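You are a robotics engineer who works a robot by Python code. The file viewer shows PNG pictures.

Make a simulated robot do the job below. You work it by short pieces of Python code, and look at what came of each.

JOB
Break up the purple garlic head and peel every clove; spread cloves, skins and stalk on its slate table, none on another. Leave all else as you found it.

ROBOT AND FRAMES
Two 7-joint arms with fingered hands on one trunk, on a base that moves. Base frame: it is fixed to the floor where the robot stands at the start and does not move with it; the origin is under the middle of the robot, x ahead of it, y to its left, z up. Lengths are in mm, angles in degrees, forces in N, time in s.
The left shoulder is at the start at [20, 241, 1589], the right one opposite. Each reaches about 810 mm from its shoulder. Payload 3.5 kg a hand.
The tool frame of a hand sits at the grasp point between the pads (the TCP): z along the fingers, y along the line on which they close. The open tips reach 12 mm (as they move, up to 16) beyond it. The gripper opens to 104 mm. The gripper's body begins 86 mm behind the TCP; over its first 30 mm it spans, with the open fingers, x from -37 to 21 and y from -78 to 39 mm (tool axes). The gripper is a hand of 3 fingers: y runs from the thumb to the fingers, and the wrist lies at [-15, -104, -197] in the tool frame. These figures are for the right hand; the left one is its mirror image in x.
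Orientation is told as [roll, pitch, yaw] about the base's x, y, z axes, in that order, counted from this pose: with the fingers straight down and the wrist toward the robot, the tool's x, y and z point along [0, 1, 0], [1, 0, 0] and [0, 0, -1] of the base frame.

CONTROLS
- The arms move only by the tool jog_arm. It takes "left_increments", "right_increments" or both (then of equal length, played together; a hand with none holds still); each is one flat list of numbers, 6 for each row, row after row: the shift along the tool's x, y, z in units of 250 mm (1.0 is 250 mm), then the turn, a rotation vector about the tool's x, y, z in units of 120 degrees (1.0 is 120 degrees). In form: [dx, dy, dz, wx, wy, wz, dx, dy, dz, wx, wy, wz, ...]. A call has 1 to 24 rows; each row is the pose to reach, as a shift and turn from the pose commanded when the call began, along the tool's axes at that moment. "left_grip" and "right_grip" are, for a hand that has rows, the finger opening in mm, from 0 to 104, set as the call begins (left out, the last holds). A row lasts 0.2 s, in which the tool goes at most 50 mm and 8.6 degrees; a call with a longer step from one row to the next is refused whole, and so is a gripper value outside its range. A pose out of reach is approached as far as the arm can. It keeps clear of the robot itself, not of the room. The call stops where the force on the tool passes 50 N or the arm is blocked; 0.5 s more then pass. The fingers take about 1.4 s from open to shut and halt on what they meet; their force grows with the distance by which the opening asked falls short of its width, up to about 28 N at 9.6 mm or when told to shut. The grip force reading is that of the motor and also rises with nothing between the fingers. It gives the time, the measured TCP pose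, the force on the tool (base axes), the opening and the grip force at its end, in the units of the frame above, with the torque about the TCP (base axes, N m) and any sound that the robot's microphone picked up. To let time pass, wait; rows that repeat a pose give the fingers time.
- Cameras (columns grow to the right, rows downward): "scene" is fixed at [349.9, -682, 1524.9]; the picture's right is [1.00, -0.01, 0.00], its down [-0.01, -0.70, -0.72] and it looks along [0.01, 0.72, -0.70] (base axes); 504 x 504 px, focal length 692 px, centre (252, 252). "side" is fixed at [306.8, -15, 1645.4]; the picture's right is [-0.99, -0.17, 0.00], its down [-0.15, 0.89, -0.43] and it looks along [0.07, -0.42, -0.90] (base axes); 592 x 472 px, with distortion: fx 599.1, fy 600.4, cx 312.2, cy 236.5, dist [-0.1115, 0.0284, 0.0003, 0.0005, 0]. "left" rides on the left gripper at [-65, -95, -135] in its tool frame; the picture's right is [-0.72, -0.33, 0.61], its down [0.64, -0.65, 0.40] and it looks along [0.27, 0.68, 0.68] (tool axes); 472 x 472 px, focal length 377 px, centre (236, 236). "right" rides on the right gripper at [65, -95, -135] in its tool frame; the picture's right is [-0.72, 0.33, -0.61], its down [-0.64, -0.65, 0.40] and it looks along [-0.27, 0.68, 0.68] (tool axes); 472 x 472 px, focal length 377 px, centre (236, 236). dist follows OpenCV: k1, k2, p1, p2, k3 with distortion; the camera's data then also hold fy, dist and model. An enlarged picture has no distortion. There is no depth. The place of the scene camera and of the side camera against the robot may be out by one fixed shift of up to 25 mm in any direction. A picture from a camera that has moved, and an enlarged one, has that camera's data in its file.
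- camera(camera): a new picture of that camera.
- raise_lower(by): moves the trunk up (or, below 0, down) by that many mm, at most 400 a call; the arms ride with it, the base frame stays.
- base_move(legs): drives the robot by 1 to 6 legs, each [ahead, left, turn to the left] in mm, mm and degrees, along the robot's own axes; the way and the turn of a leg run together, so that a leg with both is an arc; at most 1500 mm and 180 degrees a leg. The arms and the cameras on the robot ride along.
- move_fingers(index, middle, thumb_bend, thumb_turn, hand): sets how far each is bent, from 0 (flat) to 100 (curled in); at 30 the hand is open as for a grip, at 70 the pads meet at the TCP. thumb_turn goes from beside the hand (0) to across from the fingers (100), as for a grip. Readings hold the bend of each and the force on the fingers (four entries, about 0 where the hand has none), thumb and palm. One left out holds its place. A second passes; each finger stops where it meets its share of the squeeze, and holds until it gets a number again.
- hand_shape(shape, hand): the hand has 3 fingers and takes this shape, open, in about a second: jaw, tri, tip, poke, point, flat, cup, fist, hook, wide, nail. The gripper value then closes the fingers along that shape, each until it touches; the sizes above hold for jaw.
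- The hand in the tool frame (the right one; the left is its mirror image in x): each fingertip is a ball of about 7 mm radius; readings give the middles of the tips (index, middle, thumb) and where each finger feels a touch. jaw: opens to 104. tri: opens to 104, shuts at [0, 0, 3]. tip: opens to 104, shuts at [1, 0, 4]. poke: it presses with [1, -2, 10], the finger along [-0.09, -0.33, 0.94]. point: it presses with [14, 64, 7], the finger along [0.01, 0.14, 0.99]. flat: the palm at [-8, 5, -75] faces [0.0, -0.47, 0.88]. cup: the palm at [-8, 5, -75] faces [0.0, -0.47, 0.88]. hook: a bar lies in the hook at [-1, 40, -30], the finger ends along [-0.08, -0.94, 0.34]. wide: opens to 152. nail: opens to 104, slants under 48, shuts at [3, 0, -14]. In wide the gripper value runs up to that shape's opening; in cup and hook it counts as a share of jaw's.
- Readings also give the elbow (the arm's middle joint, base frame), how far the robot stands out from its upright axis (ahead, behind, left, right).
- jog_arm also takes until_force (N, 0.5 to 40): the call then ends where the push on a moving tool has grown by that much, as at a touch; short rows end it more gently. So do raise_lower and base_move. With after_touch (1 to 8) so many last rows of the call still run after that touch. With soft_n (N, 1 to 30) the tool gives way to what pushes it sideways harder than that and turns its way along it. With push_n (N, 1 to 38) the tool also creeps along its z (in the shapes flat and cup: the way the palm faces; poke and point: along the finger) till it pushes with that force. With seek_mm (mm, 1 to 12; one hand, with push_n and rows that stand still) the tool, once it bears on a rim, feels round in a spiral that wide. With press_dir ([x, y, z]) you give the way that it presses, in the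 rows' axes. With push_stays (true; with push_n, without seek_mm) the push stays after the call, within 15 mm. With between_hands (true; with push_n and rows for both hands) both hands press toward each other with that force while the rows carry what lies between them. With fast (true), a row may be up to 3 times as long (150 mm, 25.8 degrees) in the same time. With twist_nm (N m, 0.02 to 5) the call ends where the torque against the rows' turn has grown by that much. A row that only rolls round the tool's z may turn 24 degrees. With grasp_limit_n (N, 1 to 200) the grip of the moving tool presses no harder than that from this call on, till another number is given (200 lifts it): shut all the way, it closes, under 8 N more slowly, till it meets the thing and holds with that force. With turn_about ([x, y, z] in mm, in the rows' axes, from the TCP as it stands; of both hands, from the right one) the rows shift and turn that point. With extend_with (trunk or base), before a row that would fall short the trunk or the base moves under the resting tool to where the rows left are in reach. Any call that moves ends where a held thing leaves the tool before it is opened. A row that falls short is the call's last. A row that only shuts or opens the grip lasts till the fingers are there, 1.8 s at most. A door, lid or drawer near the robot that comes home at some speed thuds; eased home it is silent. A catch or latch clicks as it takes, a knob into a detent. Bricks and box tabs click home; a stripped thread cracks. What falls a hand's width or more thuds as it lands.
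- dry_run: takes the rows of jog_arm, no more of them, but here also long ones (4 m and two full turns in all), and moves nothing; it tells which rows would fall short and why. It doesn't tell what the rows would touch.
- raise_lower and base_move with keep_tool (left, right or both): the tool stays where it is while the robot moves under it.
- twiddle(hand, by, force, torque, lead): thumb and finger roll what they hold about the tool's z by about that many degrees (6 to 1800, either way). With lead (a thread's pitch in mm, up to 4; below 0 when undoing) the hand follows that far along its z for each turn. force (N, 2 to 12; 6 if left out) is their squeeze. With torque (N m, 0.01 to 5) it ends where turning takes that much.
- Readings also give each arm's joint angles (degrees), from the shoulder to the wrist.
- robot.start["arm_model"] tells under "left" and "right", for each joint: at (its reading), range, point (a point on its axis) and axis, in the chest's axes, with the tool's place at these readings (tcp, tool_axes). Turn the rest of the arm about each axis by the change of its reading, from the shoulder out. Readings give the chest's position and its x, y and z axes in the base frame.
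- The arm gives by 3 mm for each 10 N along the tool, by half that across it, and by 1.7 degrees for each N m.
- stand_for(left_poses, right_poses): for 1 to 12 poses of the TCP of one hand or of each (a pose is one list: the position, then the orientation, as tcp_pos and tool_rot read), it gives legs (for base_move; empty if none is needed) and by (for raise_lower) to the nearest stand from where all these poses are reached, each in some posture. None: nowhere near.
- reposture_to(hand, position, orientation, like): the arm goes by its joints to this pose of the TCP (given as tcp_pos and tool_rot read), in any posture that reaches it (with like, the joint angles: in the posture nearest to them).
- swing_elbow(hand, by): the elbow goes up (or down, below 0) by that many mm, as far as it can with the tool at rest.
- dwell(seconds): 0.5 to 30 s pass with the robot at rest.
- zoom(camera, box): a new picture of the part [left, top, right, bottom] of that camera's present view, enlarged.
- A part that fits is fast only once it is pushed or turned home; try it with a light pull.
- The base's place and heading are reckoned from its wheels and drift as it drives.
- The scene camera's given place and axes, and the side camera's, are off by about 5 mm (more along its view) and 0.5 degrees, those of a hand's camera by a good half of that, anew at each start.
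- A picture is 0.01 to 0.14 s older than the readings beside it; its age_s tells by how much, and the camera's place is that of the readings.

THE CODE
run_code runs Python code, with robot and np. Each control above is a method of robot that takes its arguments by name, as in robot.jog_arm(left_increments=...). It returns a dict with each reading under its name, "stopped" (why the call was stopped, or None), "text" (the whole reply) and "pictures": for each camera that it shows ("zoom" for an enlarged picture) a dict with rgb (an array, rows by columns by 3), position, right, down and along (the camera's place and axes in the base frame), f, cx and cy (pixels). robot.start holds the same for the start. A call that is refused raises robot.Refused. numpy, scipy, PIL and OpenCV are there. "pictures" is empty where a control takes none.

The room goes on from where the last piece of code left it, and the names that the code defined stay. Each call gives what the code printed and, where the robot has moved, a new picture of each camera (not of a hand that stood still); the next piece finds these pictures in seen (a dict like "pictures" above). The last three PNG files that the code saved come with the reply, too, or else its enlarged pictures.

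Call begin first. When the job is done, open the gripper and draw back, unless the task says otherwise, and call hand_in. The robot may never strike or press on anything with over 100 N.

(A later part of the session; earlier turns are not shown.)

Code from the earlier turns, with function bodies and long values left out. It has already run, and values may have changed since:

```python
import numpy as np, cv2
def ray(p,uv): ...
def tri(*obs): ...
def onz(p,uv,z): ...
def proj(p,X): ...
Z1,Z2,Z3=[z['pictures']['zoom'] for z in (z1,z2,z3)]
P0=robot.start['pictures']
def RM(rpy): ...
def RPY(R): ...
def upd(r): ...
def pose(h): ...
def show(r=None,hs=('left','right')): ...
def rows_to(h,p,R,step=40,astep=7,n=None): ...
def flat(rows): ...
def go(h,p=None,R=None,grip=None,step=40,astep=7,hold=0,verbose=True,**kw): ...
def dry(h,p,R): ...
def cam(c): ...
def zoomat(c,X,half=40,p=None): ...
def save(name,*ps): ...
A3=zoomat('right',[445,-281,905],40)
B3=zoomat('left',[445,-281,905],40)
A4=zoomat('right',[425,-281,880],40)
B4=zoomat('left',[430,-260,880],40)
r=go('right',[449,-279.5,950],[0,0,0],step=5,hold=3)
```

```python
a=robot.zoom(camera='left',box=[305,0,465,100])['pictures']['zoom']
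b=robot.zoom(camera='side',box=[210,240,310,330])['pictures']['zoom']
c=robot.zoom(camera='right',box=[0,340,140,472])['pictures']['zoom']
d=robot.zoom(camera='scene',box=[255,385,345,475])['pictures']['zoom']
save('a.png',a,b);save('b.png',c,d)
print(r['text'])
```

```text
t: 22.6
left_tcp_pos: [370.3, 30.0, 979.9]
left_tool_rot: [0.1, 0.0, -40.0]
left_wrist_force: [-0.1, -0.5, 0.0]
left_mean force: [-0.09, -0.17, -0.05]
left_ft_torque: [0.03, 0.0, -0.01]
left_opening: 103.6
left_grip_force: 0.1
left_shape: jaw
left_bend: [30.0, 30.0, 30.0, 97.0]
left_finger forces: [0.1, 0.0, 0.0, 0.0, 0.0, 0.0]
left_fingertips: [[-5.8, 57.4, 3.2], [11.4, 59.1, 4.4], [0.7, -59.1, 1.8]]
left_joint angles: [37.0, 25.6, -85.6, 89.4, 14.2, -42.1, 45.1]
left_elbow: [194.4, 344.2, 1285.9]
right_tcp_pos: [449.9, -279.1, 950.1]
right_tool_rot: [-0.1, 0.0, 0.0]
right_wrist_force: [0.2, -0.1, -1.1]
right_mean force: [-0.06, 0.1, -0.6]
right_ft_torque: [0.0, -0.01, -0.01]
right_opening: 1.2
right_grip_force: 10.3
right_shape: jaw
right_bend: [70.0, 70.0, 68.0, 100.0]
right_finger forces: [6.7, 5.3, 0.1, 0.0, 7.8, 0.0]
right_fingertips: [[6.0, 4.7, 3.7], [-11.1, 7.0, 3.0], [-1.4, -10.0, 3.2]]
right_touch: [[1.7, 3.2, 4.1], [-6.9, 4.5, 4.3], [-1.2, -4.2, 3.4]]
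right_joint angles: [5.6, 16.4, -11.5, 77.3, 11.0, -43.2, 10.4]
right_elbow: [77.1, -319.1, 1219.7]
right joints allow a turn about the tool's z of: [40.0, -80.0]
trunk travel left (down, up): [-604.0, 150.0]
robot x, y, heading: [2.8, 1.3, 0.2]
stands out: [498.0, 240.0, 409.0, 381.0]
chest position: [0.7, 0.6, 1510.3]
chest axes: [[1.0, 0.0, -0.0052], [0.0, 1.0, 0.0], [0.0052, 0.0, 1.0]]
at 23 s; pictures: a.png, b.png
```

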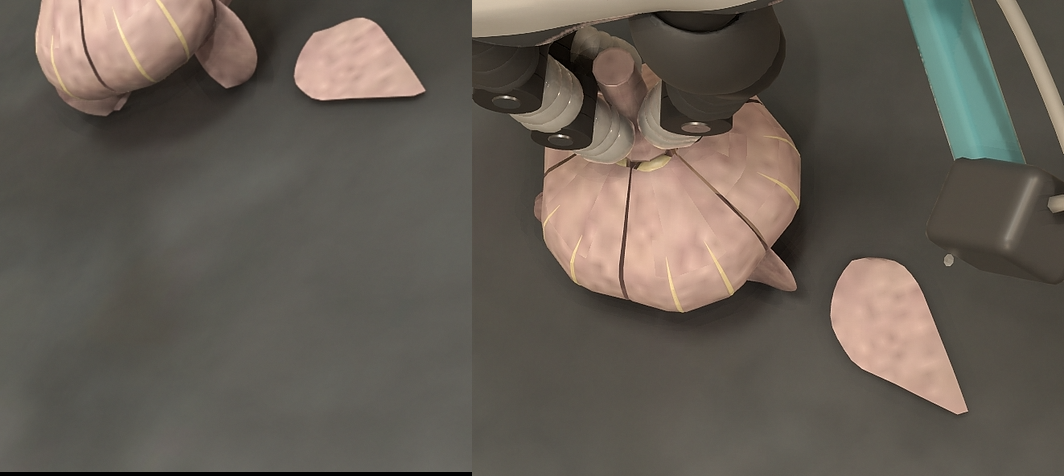

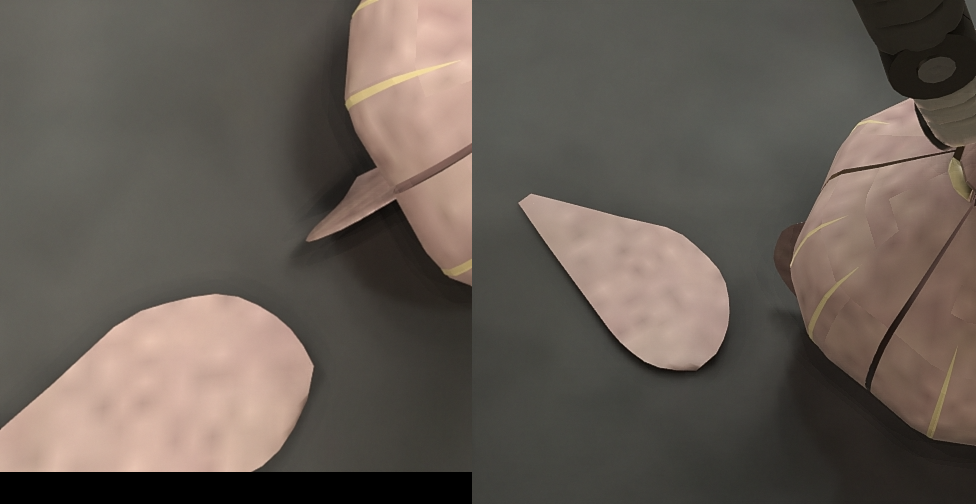

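```python
r=go('right',[449,-279.5,975],[0,0,0],step=5,hold=3)
r=go('left',[370,-60,930],[0,0,-55])
save('a.png',zoomat('left',[440,-281,900],70),zoomat('scene',[430,-281,900],70))
```

```text
t 24.3 stopped None {}
  right p [448.3, -279.6, 974.0] rot [-0.1, 0.0, 0.0] F [0.3, -0.6, 0.3] T [-0.01, 0.01, -0.02] open 1.5 gf 10.3 ff [6.5, 5.3, 0.1, 0.1, 7.6, 0.1]
t 25.5 stopped None {}
  left p [369.5, -59.6, 930.6] rot [0.4, -0.1, -55.0] F [-0.2, -0.4, -0.1] T [-0.05, -0.01, -0.01] open 103.6 gf 0.1 ff [0.0, 0.0, 0.1, 0.0, 0.0, 0.1]
at 26 s; pictures: scene, right, left, side, a.png
```

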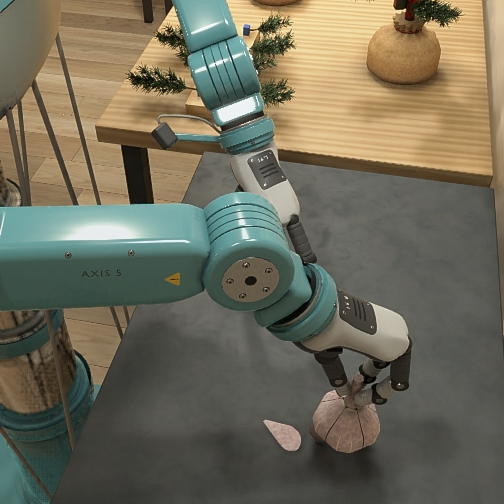

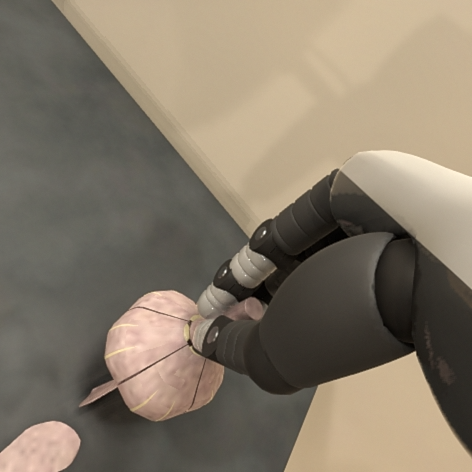

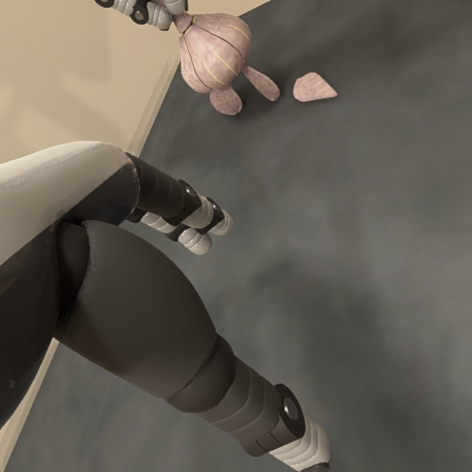

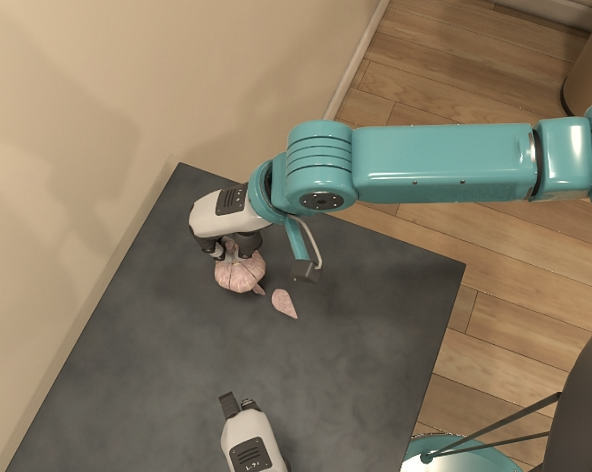

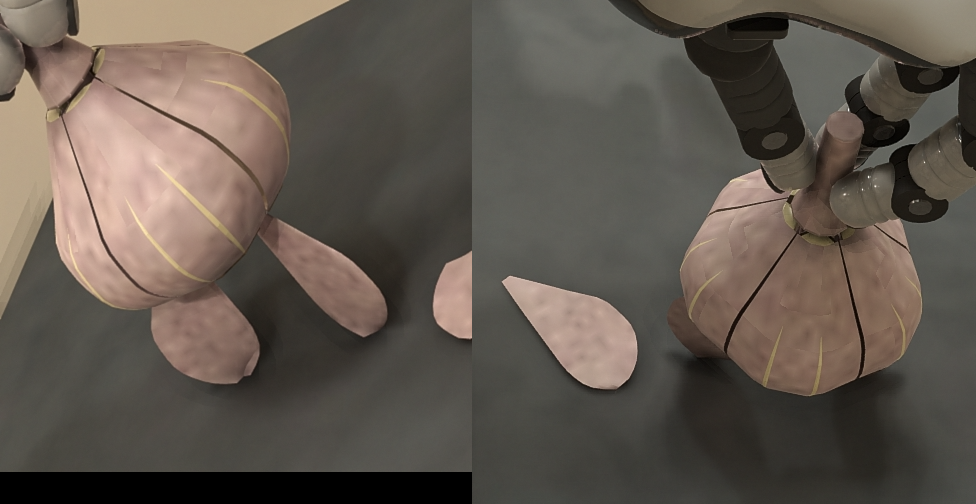

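```python
r=go('left',[340,20,940],[0,0,-45])
r=go('right',[449,-279.5,995],[0,0,0],step=4,hold=4)
save('a.png',zoomat('left',[440,-281,900],70),zoomat('scene',[430,-281,900],70))
```

```text
t 26.7 stopped None {}
  left p [340.4, 20.4, 940.7] rot [-0.3, -0.3, -45.0] F [0.2, 0.0, 0.5] T [-0.03, 0.01, -0.04] open 103.6 gf 0.0 ff [0.0, 0.0, 0.1, 0.0, 0.0, 0.1]
t 28.7 stopped None {}
  right p [447.7, -277.9, 996.2] rot [0.1, 0.0, 0.0] F [-0.4, -1.3, -0.3] T [0.02, 0.01, -0.01] open 1.5 gf 9.7 ff [6.3, 7.0, 0.1, 0.0, 8.1, 0.0]
at 29 s; pictures: scene, right, left, side, a.png
```

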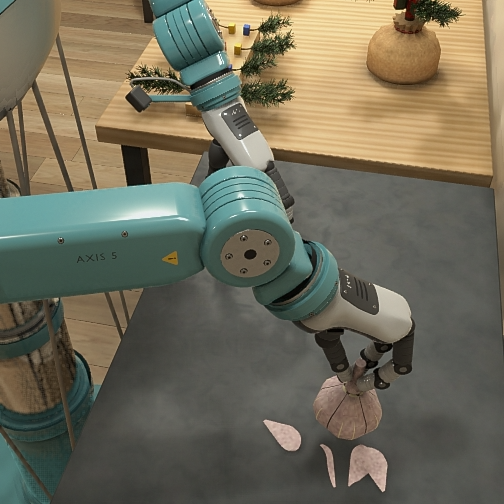

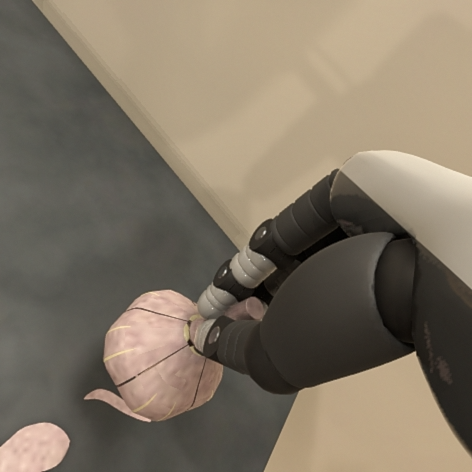

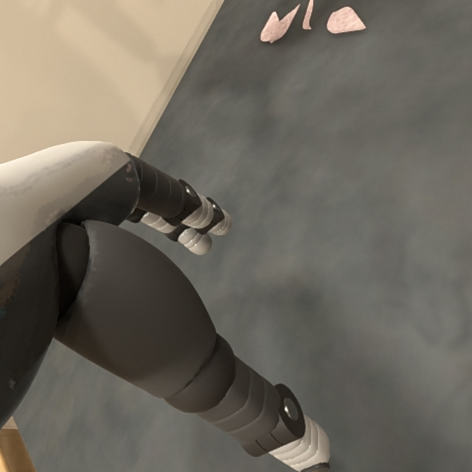

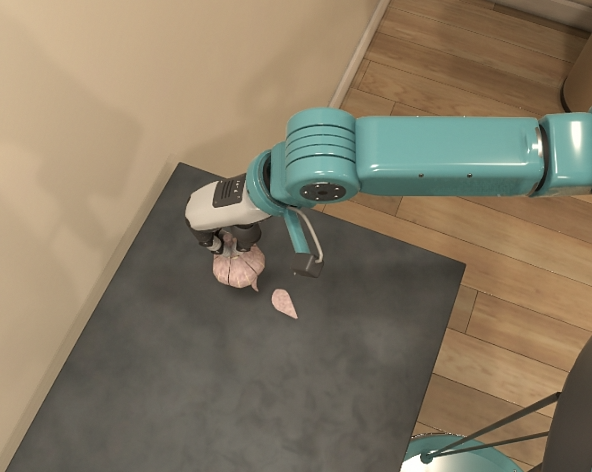

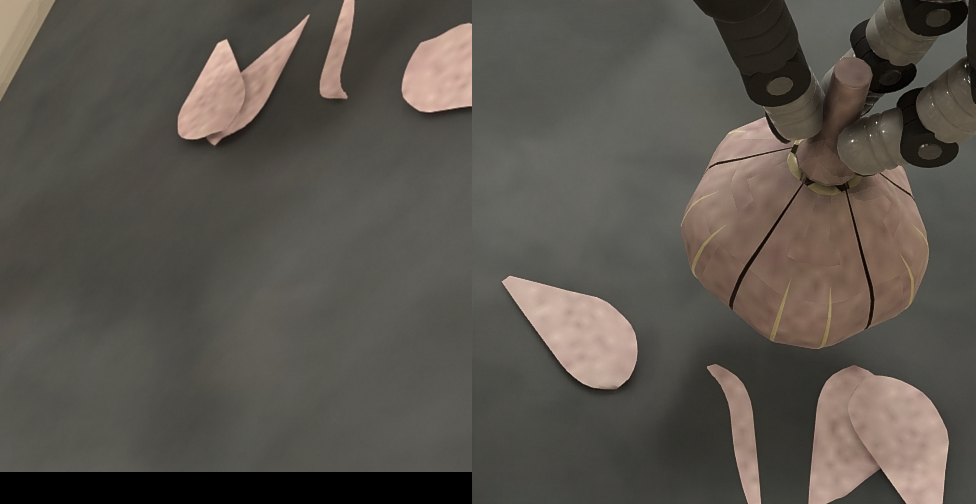

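```python
r=go('left',[330,60,960],[0,0,-45])
r=go('right',[420,-170,985],[0,0,0],step=12,hold=2)
save('a.png',zoomat('side',[440,-310,860],50),zoomat('scene',[440,-300,860],60))
save('b.png',zoomat('left',[420,-170,930],70))
```

```text
t 29.6 stopped None {}
  left p [330.6, 60.7, 960.9] rot [0.1, 0.2, -45.1] F [0.2, -0.2, -0.6] T [0.02, 0.03, 0.02] open 103.6 gf 0.1 ff [0.1, 0.0, 0.0, 0.0, 0.0, 0.0]
t 32.0 stopped None {}
  right p [419.1, -169.6, 983.5] rot [0.0, 0.0, 0.0] F [0.2, 0.0, -0.6] T [-0.01, 0.03, -0.01] open 1.1 gf 10.0 ff [7.6, 9.2, 0.1, 0.0, 8.2, 0.0]
at 32 s; pictures: scene, right, left, side, a.png, b.png
```

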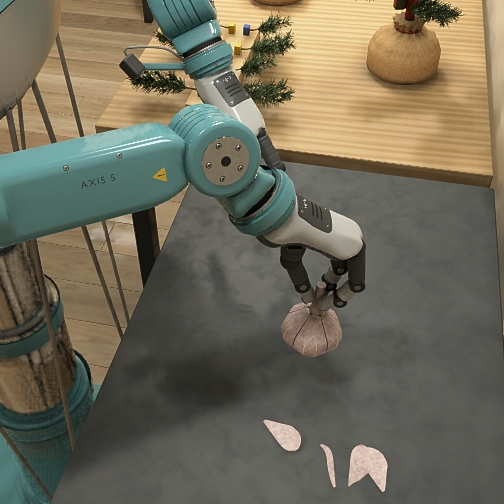

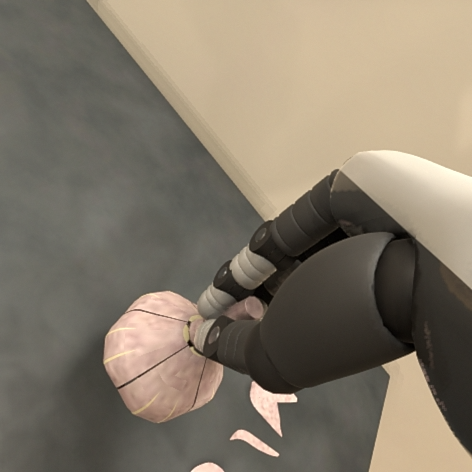

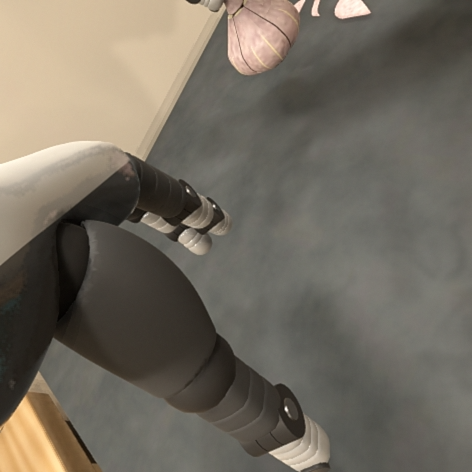

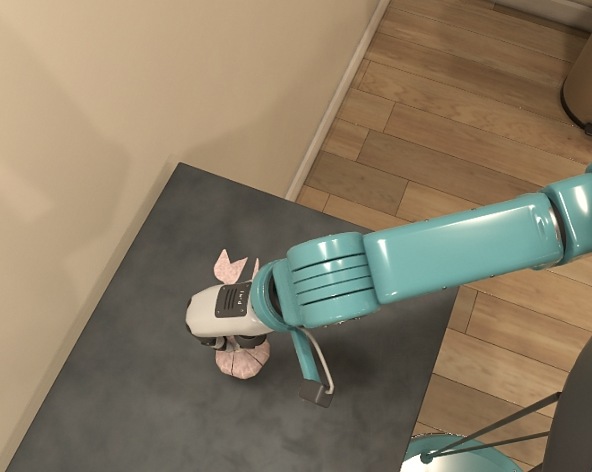

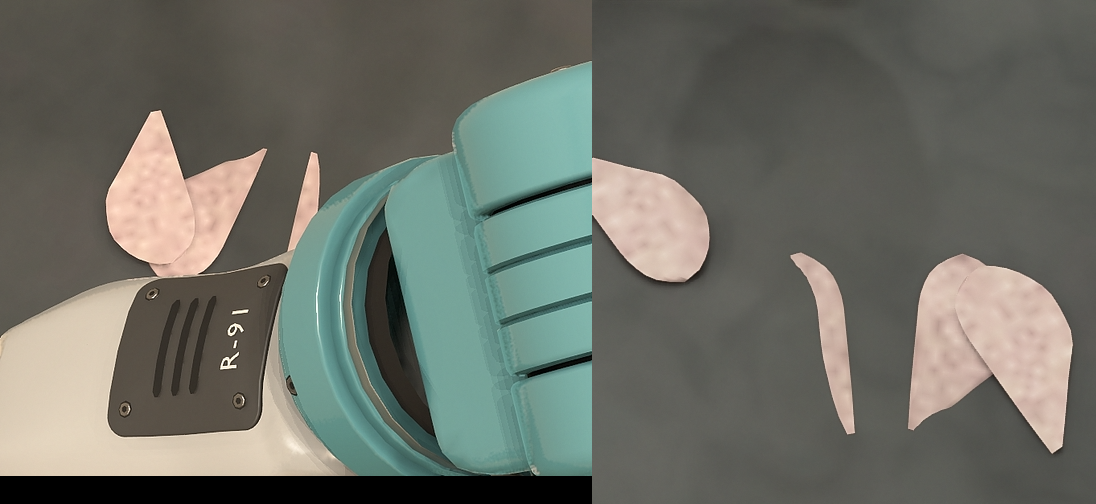

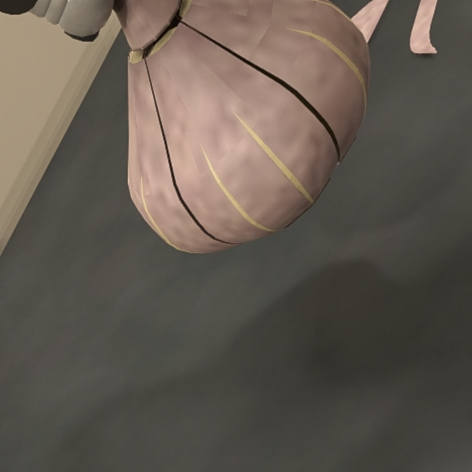

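```python
dry('left',[360,-10,975],[0,-30,-70])
dry('right',[420,-200,975],[45,0,-15])
r=go('left',[350,-10,975],[0,-30,-70])
r=go('right',[420,-210,975],[45,0,-15],step=10,astep=4,hold=2)
save('b.png',zoomat('left',[425,-180,945],70))
```

```text
every row is in reach
left fingertips at the last pose, as now bent (base frame): [[372.0, -61.0, 1001.0], [388.0, -56.0, 1001.0], [342.0, 36.0, 943.0]]
every row is in reach
right fingertips at the last pose, as now bent (base frame): [[428.0, -195.0, 977.0], [426.0, -208.0, 966.0], [413.0, -196.0, 974.0]]
t 33.6 stopped None {}
  left p [348.6, -10.8, 974.3] rot [0.2, -30.3, -70.1] F [0.8, -0.6, 1.0] T [0.03, -0.05, -0.02] open 103.6 gf 0.1 ff [0.1, 0.1, 0.0, 0.0, 0.0, 0.1]
t 36.8 stopped None {}
  right p [419.8, -211.0, 975.0] rot [44.7, -0.1, -14.9] F [-0.1, 0.6, -0.3] T [-0.02, 0.02, 0.0] open 1.6 gf 10.4 ff [5.6, 7.6, 0.0, 0.0, 8.0, 0.0]
at 37 s; pictures: scene, right, left, side, b.png
```

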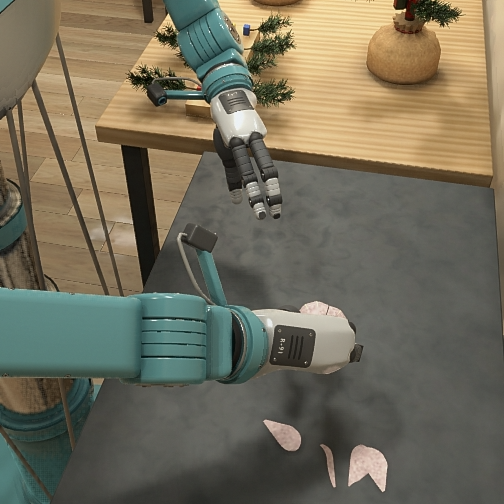

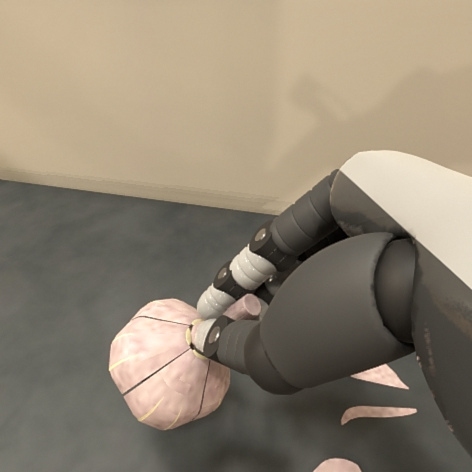

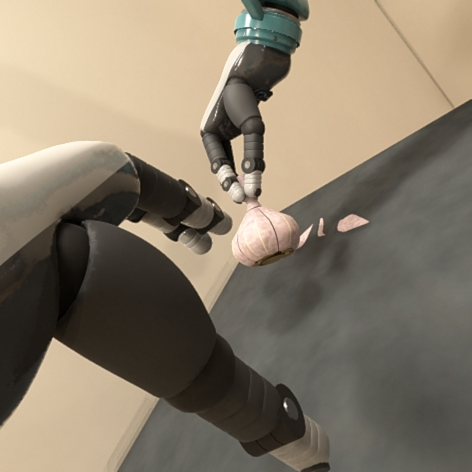

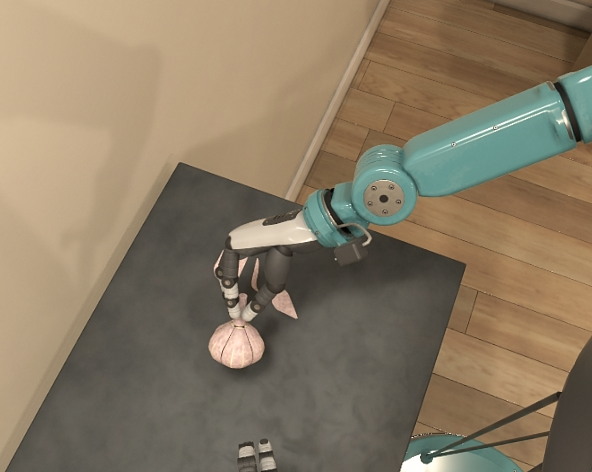

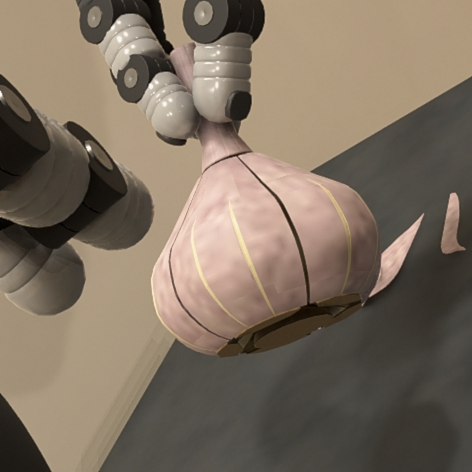

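```python
r=go('right',[420,-210,975],[70,0,-5],step=10,astep=4,hold=2)
save('b.png',zoomat('left',[425,-160,950],45),zoomat('side',[425,-170,960],40))
```

```text
t 38.8 stopped None {}
  right p [421.1, -209.5, 976.3] rot [69.7, -0.1, -4.9] F [0.0, -0.2, -0.5] T [-0.04, 0.02, 0.01] open 1.6 gf 10.2 ff [5.9, 8.2, 0.1, 0.1, 8.0, 0.0]
at 39 s; pictures: scene, right, side, b.png
```

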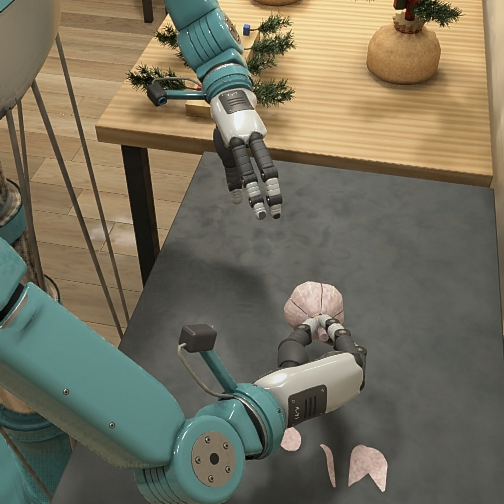

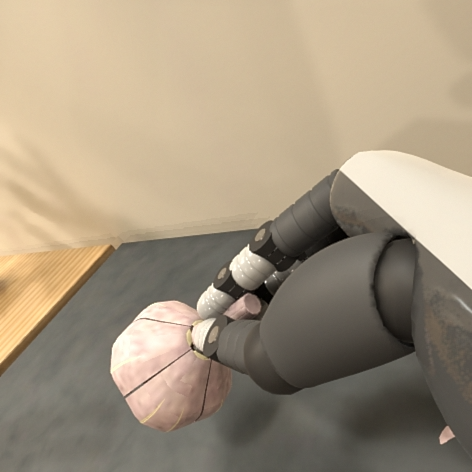

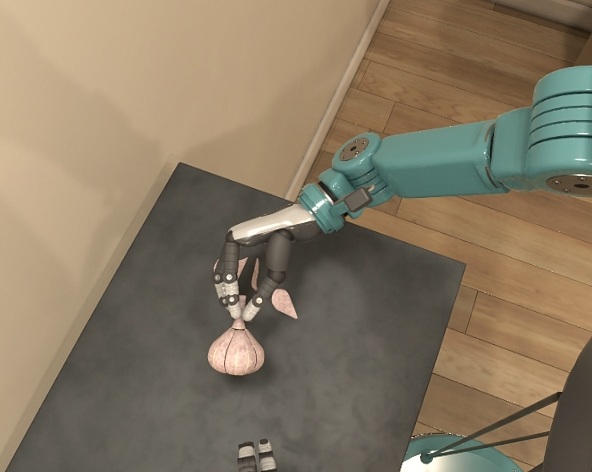

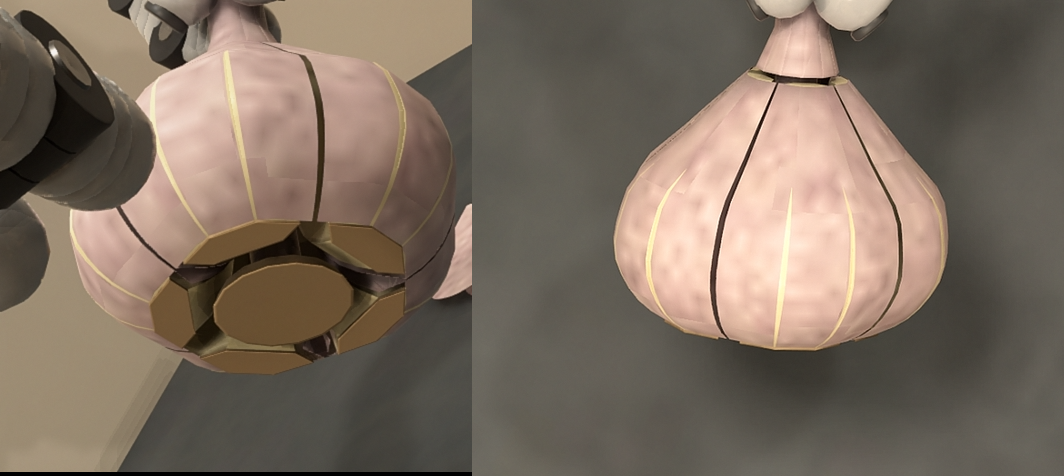

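```python
r=go('left',[330,50,980],[0,0,-50])
r=go('right',[420,-130,965],[5,0,0],step=12,astep=5,hold=1)
r=go('right',[420,-130,925],[5,0,0],step=3,until_force=2.5)
save('b.png',zoomat('left',[420,-130,900],65),zoomat('scene',[420,-130,900],50))
```

```text
t 40.6 stopped None {}
  left p [330.5, 51.2, 980.1] rot [-0.2, 0.3, -50.2] F [-0.1, 0.1, 0.2] T [0.01, -0.07, -0.02] open 103.6 gf 0.1 ff [0.1, 0.0, 0.0, 0.0, 0.1, 0.0]
t 43.6 stopped None {}
  right p [419.9, -129.5, 963.9] rot [5.2, -0.3, -0.1] F [0.4, 0.8, -0.3] T [-0.01, -0.01, -0.06] open 2.1 gf 10.0 ff [3.9, 9.0, 0.0, 0.0, 7.8, 0.0]
t 46.6 stopped stopped in row 13 (right hand): the force on the tool changed by as much as was asked; the commanded pose now lies on the row's line, as far along as the tool got {}
  right p [421.5, -129.4, 935.4] rot [5.4, 0.2, 0.2] F [-0.2, 0.5, 0.4] T [-0.03, 0.0, -0.02] open 1.7 gf 10.0 ff [3.7, 9.0, 0.0, 0.0, 7.6, 0.1]
at 47 s; pictures: scene, right, left, side, b.png
```

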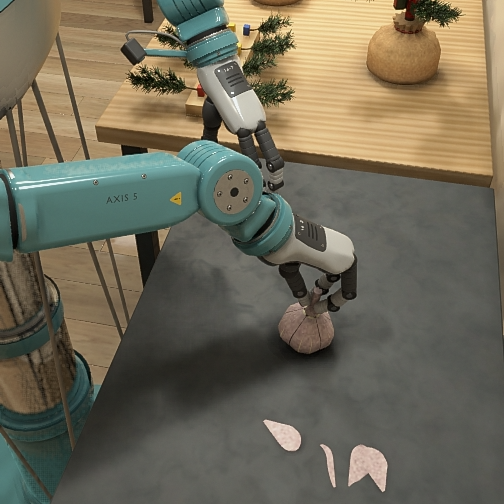

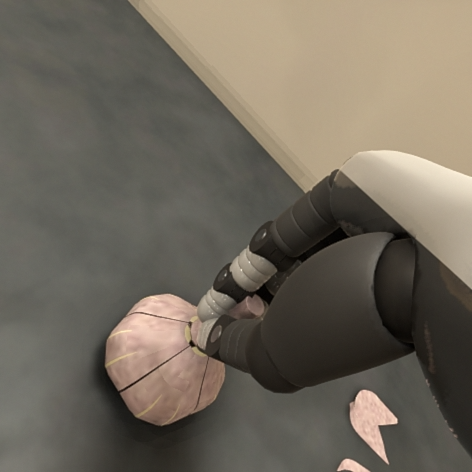

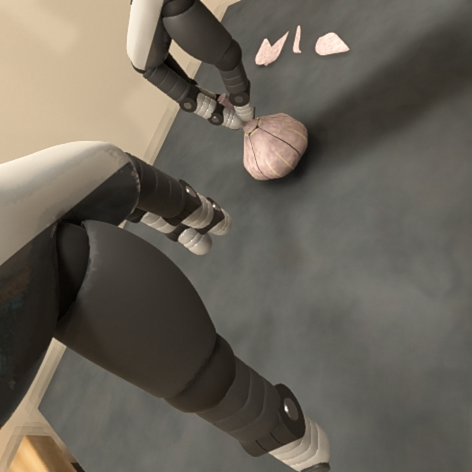

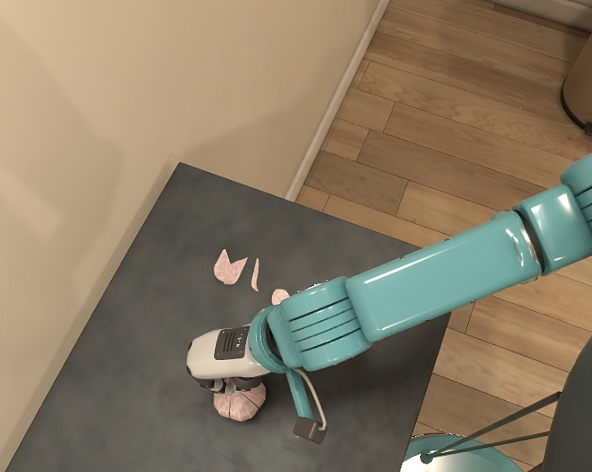

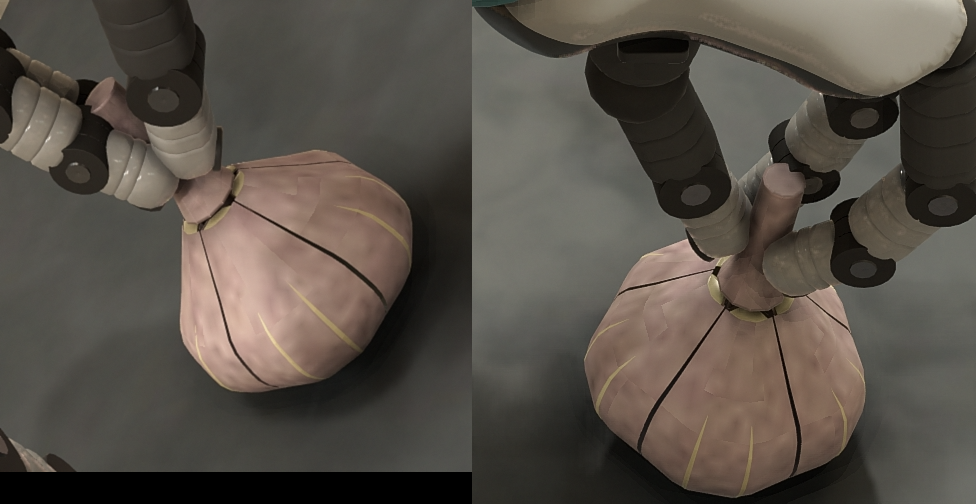

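```python
def rel(h,d=(0,0,0),w=(0,0,0),n=1,hold=0,grip=None,verbose=True,**kw):
    # shift d and turn w (deg) in base axes, from the commanded pose
    p0,Rr=pose(h)
    dd=Rr.T@np.array(d,float)/250; ww=Rr.T@np.array(w,float)/120
    rows=[list(np.r_[dd,ww]*(i+1)/n) for i in range(n)]; rows+= [rows[-1]]*hold
    a={h+'_increments':flat(rows)}
    if grip is not None:a[h+'_grip']=grip
    r=upd(robot.jog_arm(**a,**kw))
    if verbose:show(r,h)
    snd(r)
    return r
def snd(r):
    for l in r['text'].split('\n'):
        if any(k in l.lower() for k in ('sound','heard','microph','crack','click','thud','snap','rustl')): print('   >>',l)
r=rel('right',hold=3,grip=0,grasp_limit_n=25)
for i in range(6):
    r=rel('right',(0,0,-2),n=1,hold=2)
    if r['right_wrist_force'][2]>25 or r['stopped']:break
print(r['right_fingertips'])
save('b.png',zoomat('left',[420,-130,900],65),zoomat('scene',[420,-130,900],50))
```

```text
t 47.6 stopped None {}
  right p [421.4, -129.4, 935.0] rot [5.4, 0.3, 0.2] F [0.0, -1.3, 0.8] T [0.0, 0.01, 0.01] open 0.0 gf 25.3 ff [0.8, 0.7, 0.0, 0.1, 0.0, 0.0]
t 48.3 stopped None {}
  right p [420.0, -130.5, 932.2] rot [5.4, 0.3, 0.2] F [0.0, 0.7, -0.5] T [-0.02, 0.01, -0.04] open 0.0 gf 25.1 ff [0.3, 0.1, 0.0, 0.0, 0.1, 0.0]
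t 49.0 stopped None {}
  right p [419.9, -130.4, 929.9] rot [5.4, 0.2, 0.2] F [0.0, -0.7, 0.9] T [0.01, 0.03, -0.01] open 0.0 gf 24.7 ff [0.2, 0.0, 0.1, 0.0, 0.1, 0.1]
t 49.7 stopped None {}
  right p [419.0, -130.3, 928.5] rot [5.4, 0.3, 0.2] F [-0.2, -0.8, -0.9] T [0.01, -0.01, 0.01] open 0.0 gf 24.8 ff [0.1, 0.1, 0.1, 0.0, 0.0, 0.0]
t 50.4 stopped None {}
  right p [419.8, -131.0, 926.2] rot [5.4, 0.3, 0.2] F [-0.2, -0.3, -0.1] T [-0.03, -0.03, 0.01] open 0.0 gf 24.9 ff [0.2, 0.0, 0.0, 0.0, 0.0, 0.1]
t 51.1 stopped None {}
  right p [419.2, -131.6, 925.2] rot [5.4, 0.3, 0.2] F [-0.3, -0.7, 0.0] T [-0.02, 0.02, 0.01] open 0.0 gf 24.8 ff [0.2, 0.0, 0.0, 0.1, 0.0, 0.0]
t 51.8 stopped None {}
  right p [418.7, -131.3, 922.7] rot [5.4, 0.3, 0.2] F [-0.5, -0.4, 1.2] T [-0.02, -0.03, 0.0] open 0.0 gf 25.2 ff [0.0, 0.0, 0.0, 0.0, 0.0, 0.0]
[[5.5, -3.0, 1.0], [-12.2, 2.1, 1.3], [-0.8, 2.6, -1.2]]
at 52 s; pictures: scene, right, side, b.png
```

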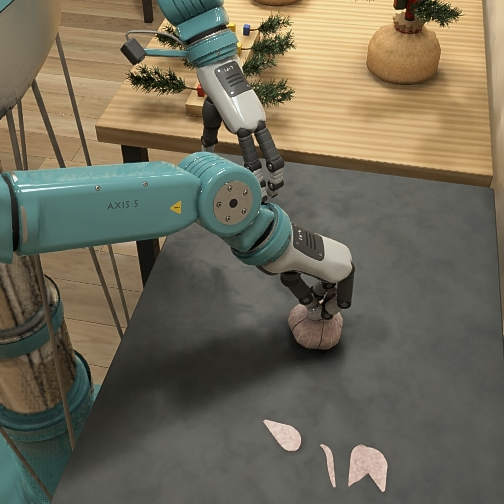

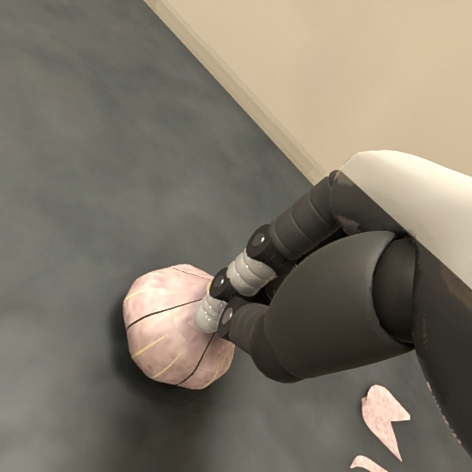

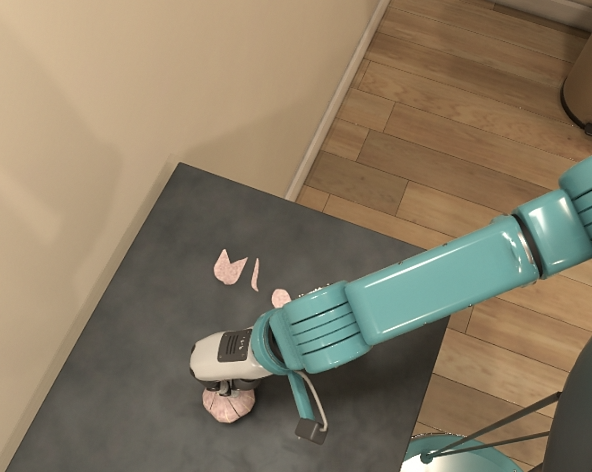

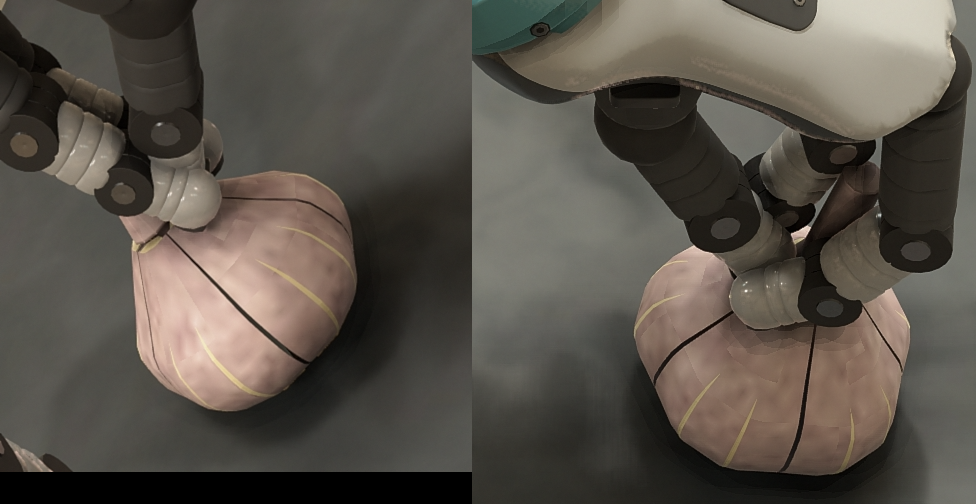

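```python
r=rel('right',(0,0,8),n=2,hold=1)
r=rel('right',(0,0,6),n=3,hold=3,grip=45,grasp_limit_n=10)
r=rel('right',(0,0,45),n=4,hold=1)
r=go('right',[350,-200,970],[0,0,10],grip=100,hold=2)
A=zoomat('right',[425,-130,900],65);B=zoomat('left',[425,-130,900],65)
save('b.png',A,B)
```

```text
t 52.5 stopped None {}
  right p [418.8, -131.4, 930.1] rot [5.3, 0.2, 0.1] F [0.8, -0.7, 0.0] T [0.01, -0.01, 0.01] open 0.0 gf 25.2 ff [0.2, 0.1, 0.0, 0.0, 0.1, 0.0]
t 53.8 stopped None {}
  right p [418.8, -130.8, 936.8] rot [5.3, 0.3, 0.1] F [0.1, -0.1, -0.1] T [-0.01, 0.03, 0.01] open 43.4 gf 0.0 ff [0.2, 0.1, 0.0, 0.0, 0.1, 0.0]
t 55.1 stopped None {}
  right p [419.4, -129.7, 981.1] rot [5.3, 0.3, 0.1] F [0.7, -1.0, -0.5] T [-0.03, -0.01, 0.0] open 43.4 gf 0.0 ff [0.0, 0.0, 0.1, 0.1, 0.1, 0.0]
t 56.3 stopped None {}
  right p [351.1, -198.7, 970.3] rot [-0.2, 0.1, 9.6] F [0.1, -0.6, 0.1] T [-0.03, -0.01, 0.03] open 95.1 gf 0.0 ff [0.1, 0.1, 0.0, 0.0, 0.0, 0.1]
at 56 s; pictures: scene, right, side, b.png
```

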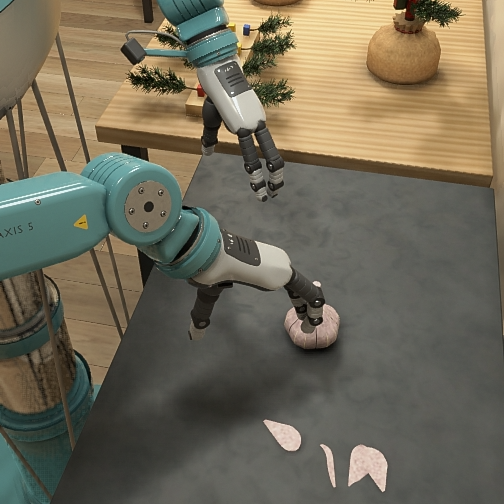

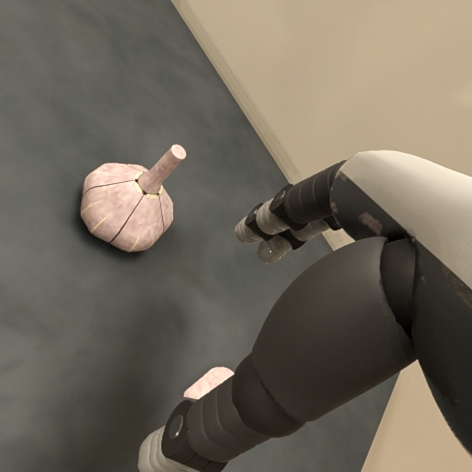

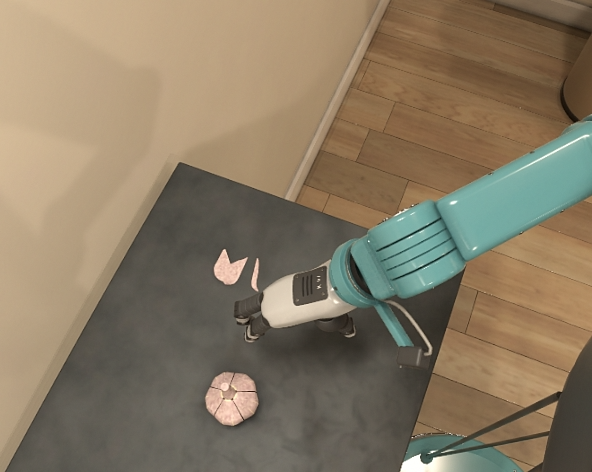

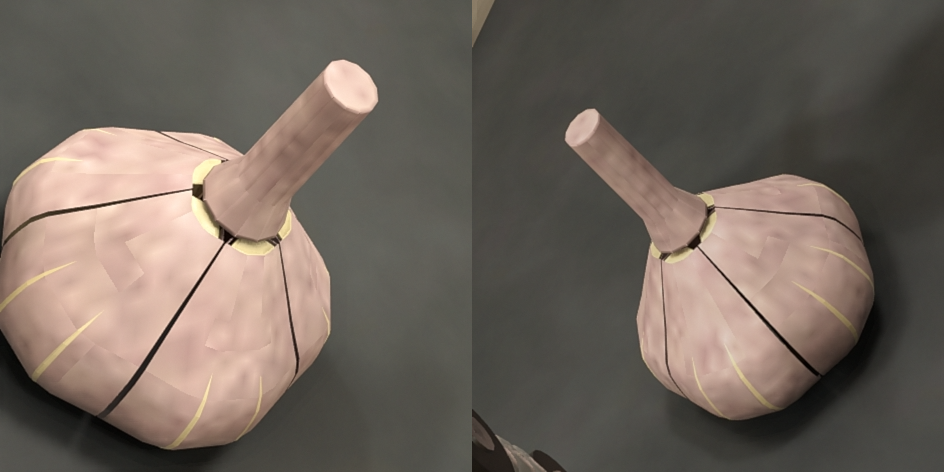

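```python
T2,e=tri((A,(351,86)),(B,(582-472,126)));print(T2,e)
for uv in [(193,188),(224,240),(280,243)]:print('A',onz(A,uv,908))
for uv in [(717-472,208),(698-472,247),(662-472,260)]:print('B',onz(B,uv,908))
C=zoomat('side',[430,-130,905],40);D=zoomat('scene',[430,-130,905],45)
save('b.png',C,D)
T1=np.array([448,-280.6,950.6])
for Z,uv in((Z1,(284,74)),(Z2,(263,137))):
    o,d=ray(Z,uv);v=T1-o;print('perp offset',v-d*(v@d))
```

```text
[ 424.6 -126.1  949.4] [1.2 1.2]
A [ 418.  -118.7  908. ]
A [ 415.1 -129.5  908. ]
A [ 424.9 -136.2  908. ]
B [ 417.9 -131.3  908. ]
B [ 421.2 -120.4  908. ]
B [ 432.6 -119.6  908. ]
perp offset [-4.4 12.3  7.4]
perp offset [-6.4  8.9 -4.9]
at 56 s; pictures: b.png
```

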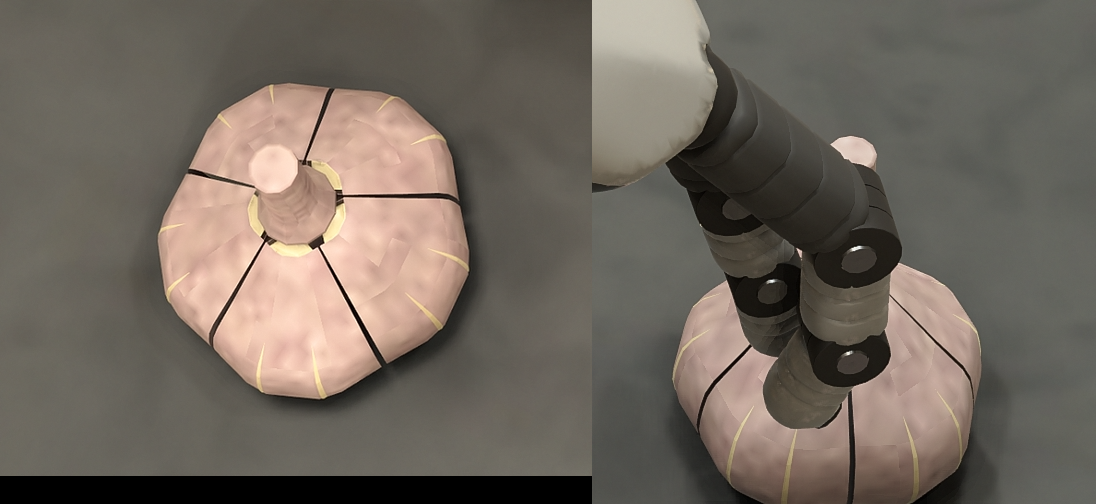

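```python
CAL={'side':[(Z2,(263,137),T1),(C,(273,167),T2)],'scene':[(Z1,(284,74),T1),(D,(263,153),T2)]}
OFF={}
def fitoff():
  for c,L in CAL.items():
    Aa=np.eye(3)*0.005;b=np.zeros(3)
    for Z,uv,X in L:
        Z=dict(Z);Z['position']=P0[c]['position']
        o,d=ray(Z,uv);M=np.eye(3)-np.outer(d,d);Aa+=M;b+=M@(X-o)
    OFF[c]=np.linalg.solve(Aa,b)
  print(OFF)
fitoff()
def fix(c,p):
    if c in OFF:
        p=dict(p);p['position']=P0[c]['position']+OFF[c]
    return p
def cam(c): return fix(c,robot.camera(camera=c)['pictures'][c])
def zbox(c,box): return fix(c,robot.zoom(camera=c,box=[int(x) for x in box])['pictures']['zoom'])
def zoomat(c,X,half=40,p=None):
    p=p or cam(c)
    u,v=proj(p,X);H,W=p['rgb'].shape[:2]
    u=min(max(u,half),W-half);v=min(max(v,half),H-half)
    return zbox(c,[u-half,v-half,u+half,v+half])
C=fix('side',C)
cen=onz(C,(297,207),908);print(cen)
for uv in [(331,90),(459,200),(383,365),(212,345),(189,172)]:
    q=onz(C,uv,879);print(q,np.hypot(*(q-cen)[:2]),np.degrees(np.arctan2(q[1]-cen[1],q[0]-cen[0])))
```

```text
{'side': array([-5.9,  9. , -4.6]), 'scene': array([-3.3, 17.2, -0.7])}
[ 424.5 -126.2  908. ]
[ 427.9 -157.   879. ] 30.98013889041539 -83.79840974694973
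[ 395.  -138.4  879. ] 31.92305667509329 -157.4872252085969
[ 403.7 -101.7  879. ] 32.105637037116196 130.39023401974865
[440.7 -99.5 879. ] 31.143051632283942 58.836293822234225
[ 454.4 -134.2  879. ] 30.92689477651193 -15.12955231722376
at 56 s; pictures: none, as the robot has not moved
```

```python
H=np.array([424.7,-126.8])
r=go('right',[380,-170,990],[0,0,-14],grip=100,hold=1)
r=go('right',[H[0],H[1]+1,975],[0,0,-14],hold=1)
r=go('right',[H[0],H[1]+1,915],[0,0,-14],step=15,hold=1)
r=go('right',[H[0],H[1]+1,881],[0,0,-14],step=4,until_force=3)
print(r['right_fingertips'])
save('b.png',zoomat('left',[425,-127,910],85),zoomat('scene',[425,-127,910],60))
```

```text
t 57.7 stopped None {}
  right p [378.8, -172.9, 991.1] rot [0.3, -0.1, -13.8] F [0.5, -0.3, -0.4] T [-0.01, -0.01, 0.01] open 95.1 gf 0.1 ff [0.0, 0.1, 0.0, 0.1, 0.0, 0.0]
t 58.7 stopped None {}
  right p [424.9, -124.1, 973.3] rot [-0.3, 0.0, -13.9] F [0.2, 0.0, -0.2] T [0.0, -0.01, -0.01] open 95.1 gf 0.0 ff [0.1, 0.0, 0.0, 0.1, 0.1, 0.0]
t 60.0 stopped None {}
  right p [425.2, -125.3, 914.5] rot [0.2, 0.0, -13.9] F [0.0, 0.5, -0.3] T [-0.02, 0.0, 0.03] open 95.1 gf 0.1 ff [0.0, 0.0, 0.0, 0.0, 0.1, 0.0]
t 62.4 stopped None {}
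  right p [425.2, -124.5, 883.1] rot [-0.2, 0.1, -14.3] F [0.2, 0.9, -0.3] T [-0.02, -0.02, -0.04] open 95.1 gf 0.1 ff [0.0, 0.1, 0.0, 0.1, 0.2, 0.1]
[[6.0, 57.0, 2.9], [-10.8, 56.9, 4.4], [-0.3, -58.2, 2.0]]
at 62 s; pictures: scene, right, side, b.png
```

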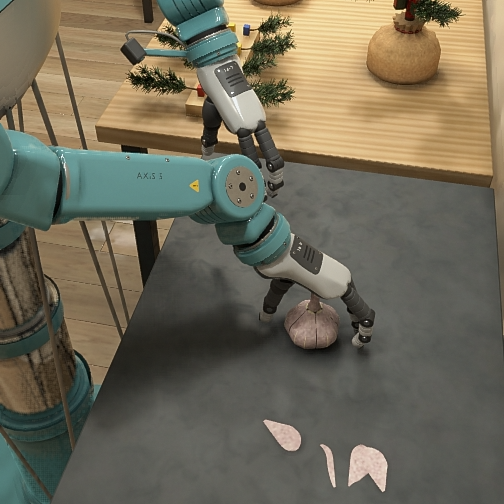

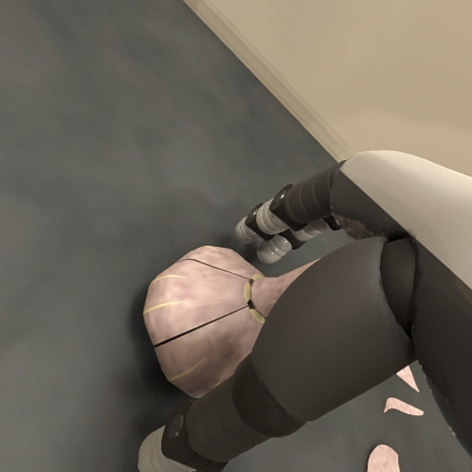

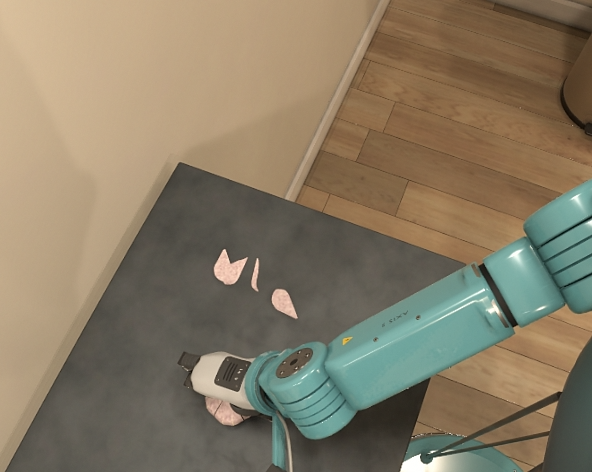

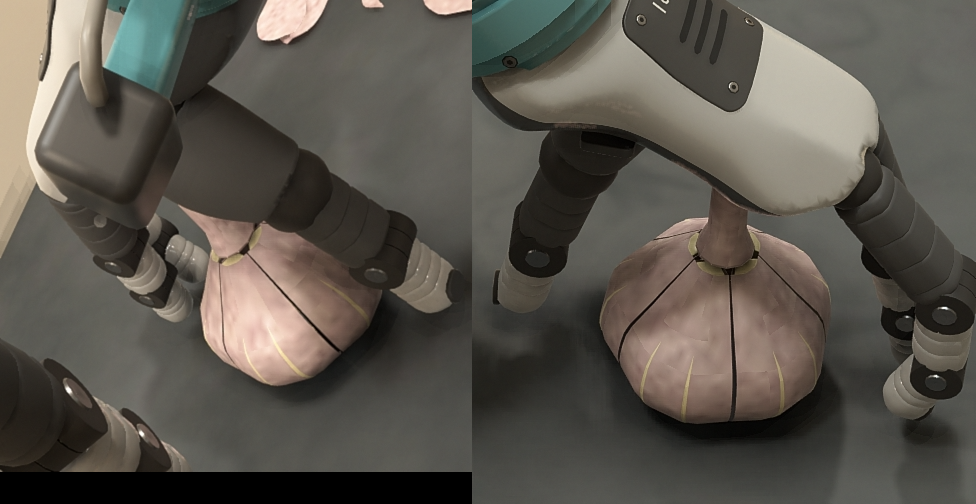

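```python
r=rel('right',(0,-0.5,-2),n=1,hold=1)
for f in (8,14,20,28):
    r=rel('right',hold=5,grip=50,grasp_limit_n=f)
    print(r['right_fingertips'])
    if r['right_opening']<57:break
save('b.png',zoomat('left',[425,-127,890],65),zoomat('scene',[425,-127,890],50))
```

```text
t 62.9 stopped None {}
  right p [424.5, -126.2, 878.9] rot [-0.2, 0.0, -14.1] F [0.3, 1.0, -0.1] T [-0.01, 0.02, -0.03] open 95.1 gf 0.0 ff [0.0, 0.0, 0.1, 0.1, 0.0, 0.1]
t 65.5 stopped None {'heard': 'pop, pop, pop, pop, pop, pop, pop, pop'}
  right p [424.7, -126.1, 879.0] rot [-0.2, 0.0, -14.1] F [-0.1, 0.1, 0.2] T [0.02, 0.0, 0.02] open 49.4 gf 0.2 ff [0.0, 0.1, 0.0, 0.1, 0.1, 0.1]
   >> heard: pop, pop, pop, pop, pop, pop, pop, pop
[[5.6, 31.9, 3.7], [-11.2, 31.9, 3.8], [-0.3, -32.9, 3.0]]
at 66 s; pictures: scene, right, side, b.png
```

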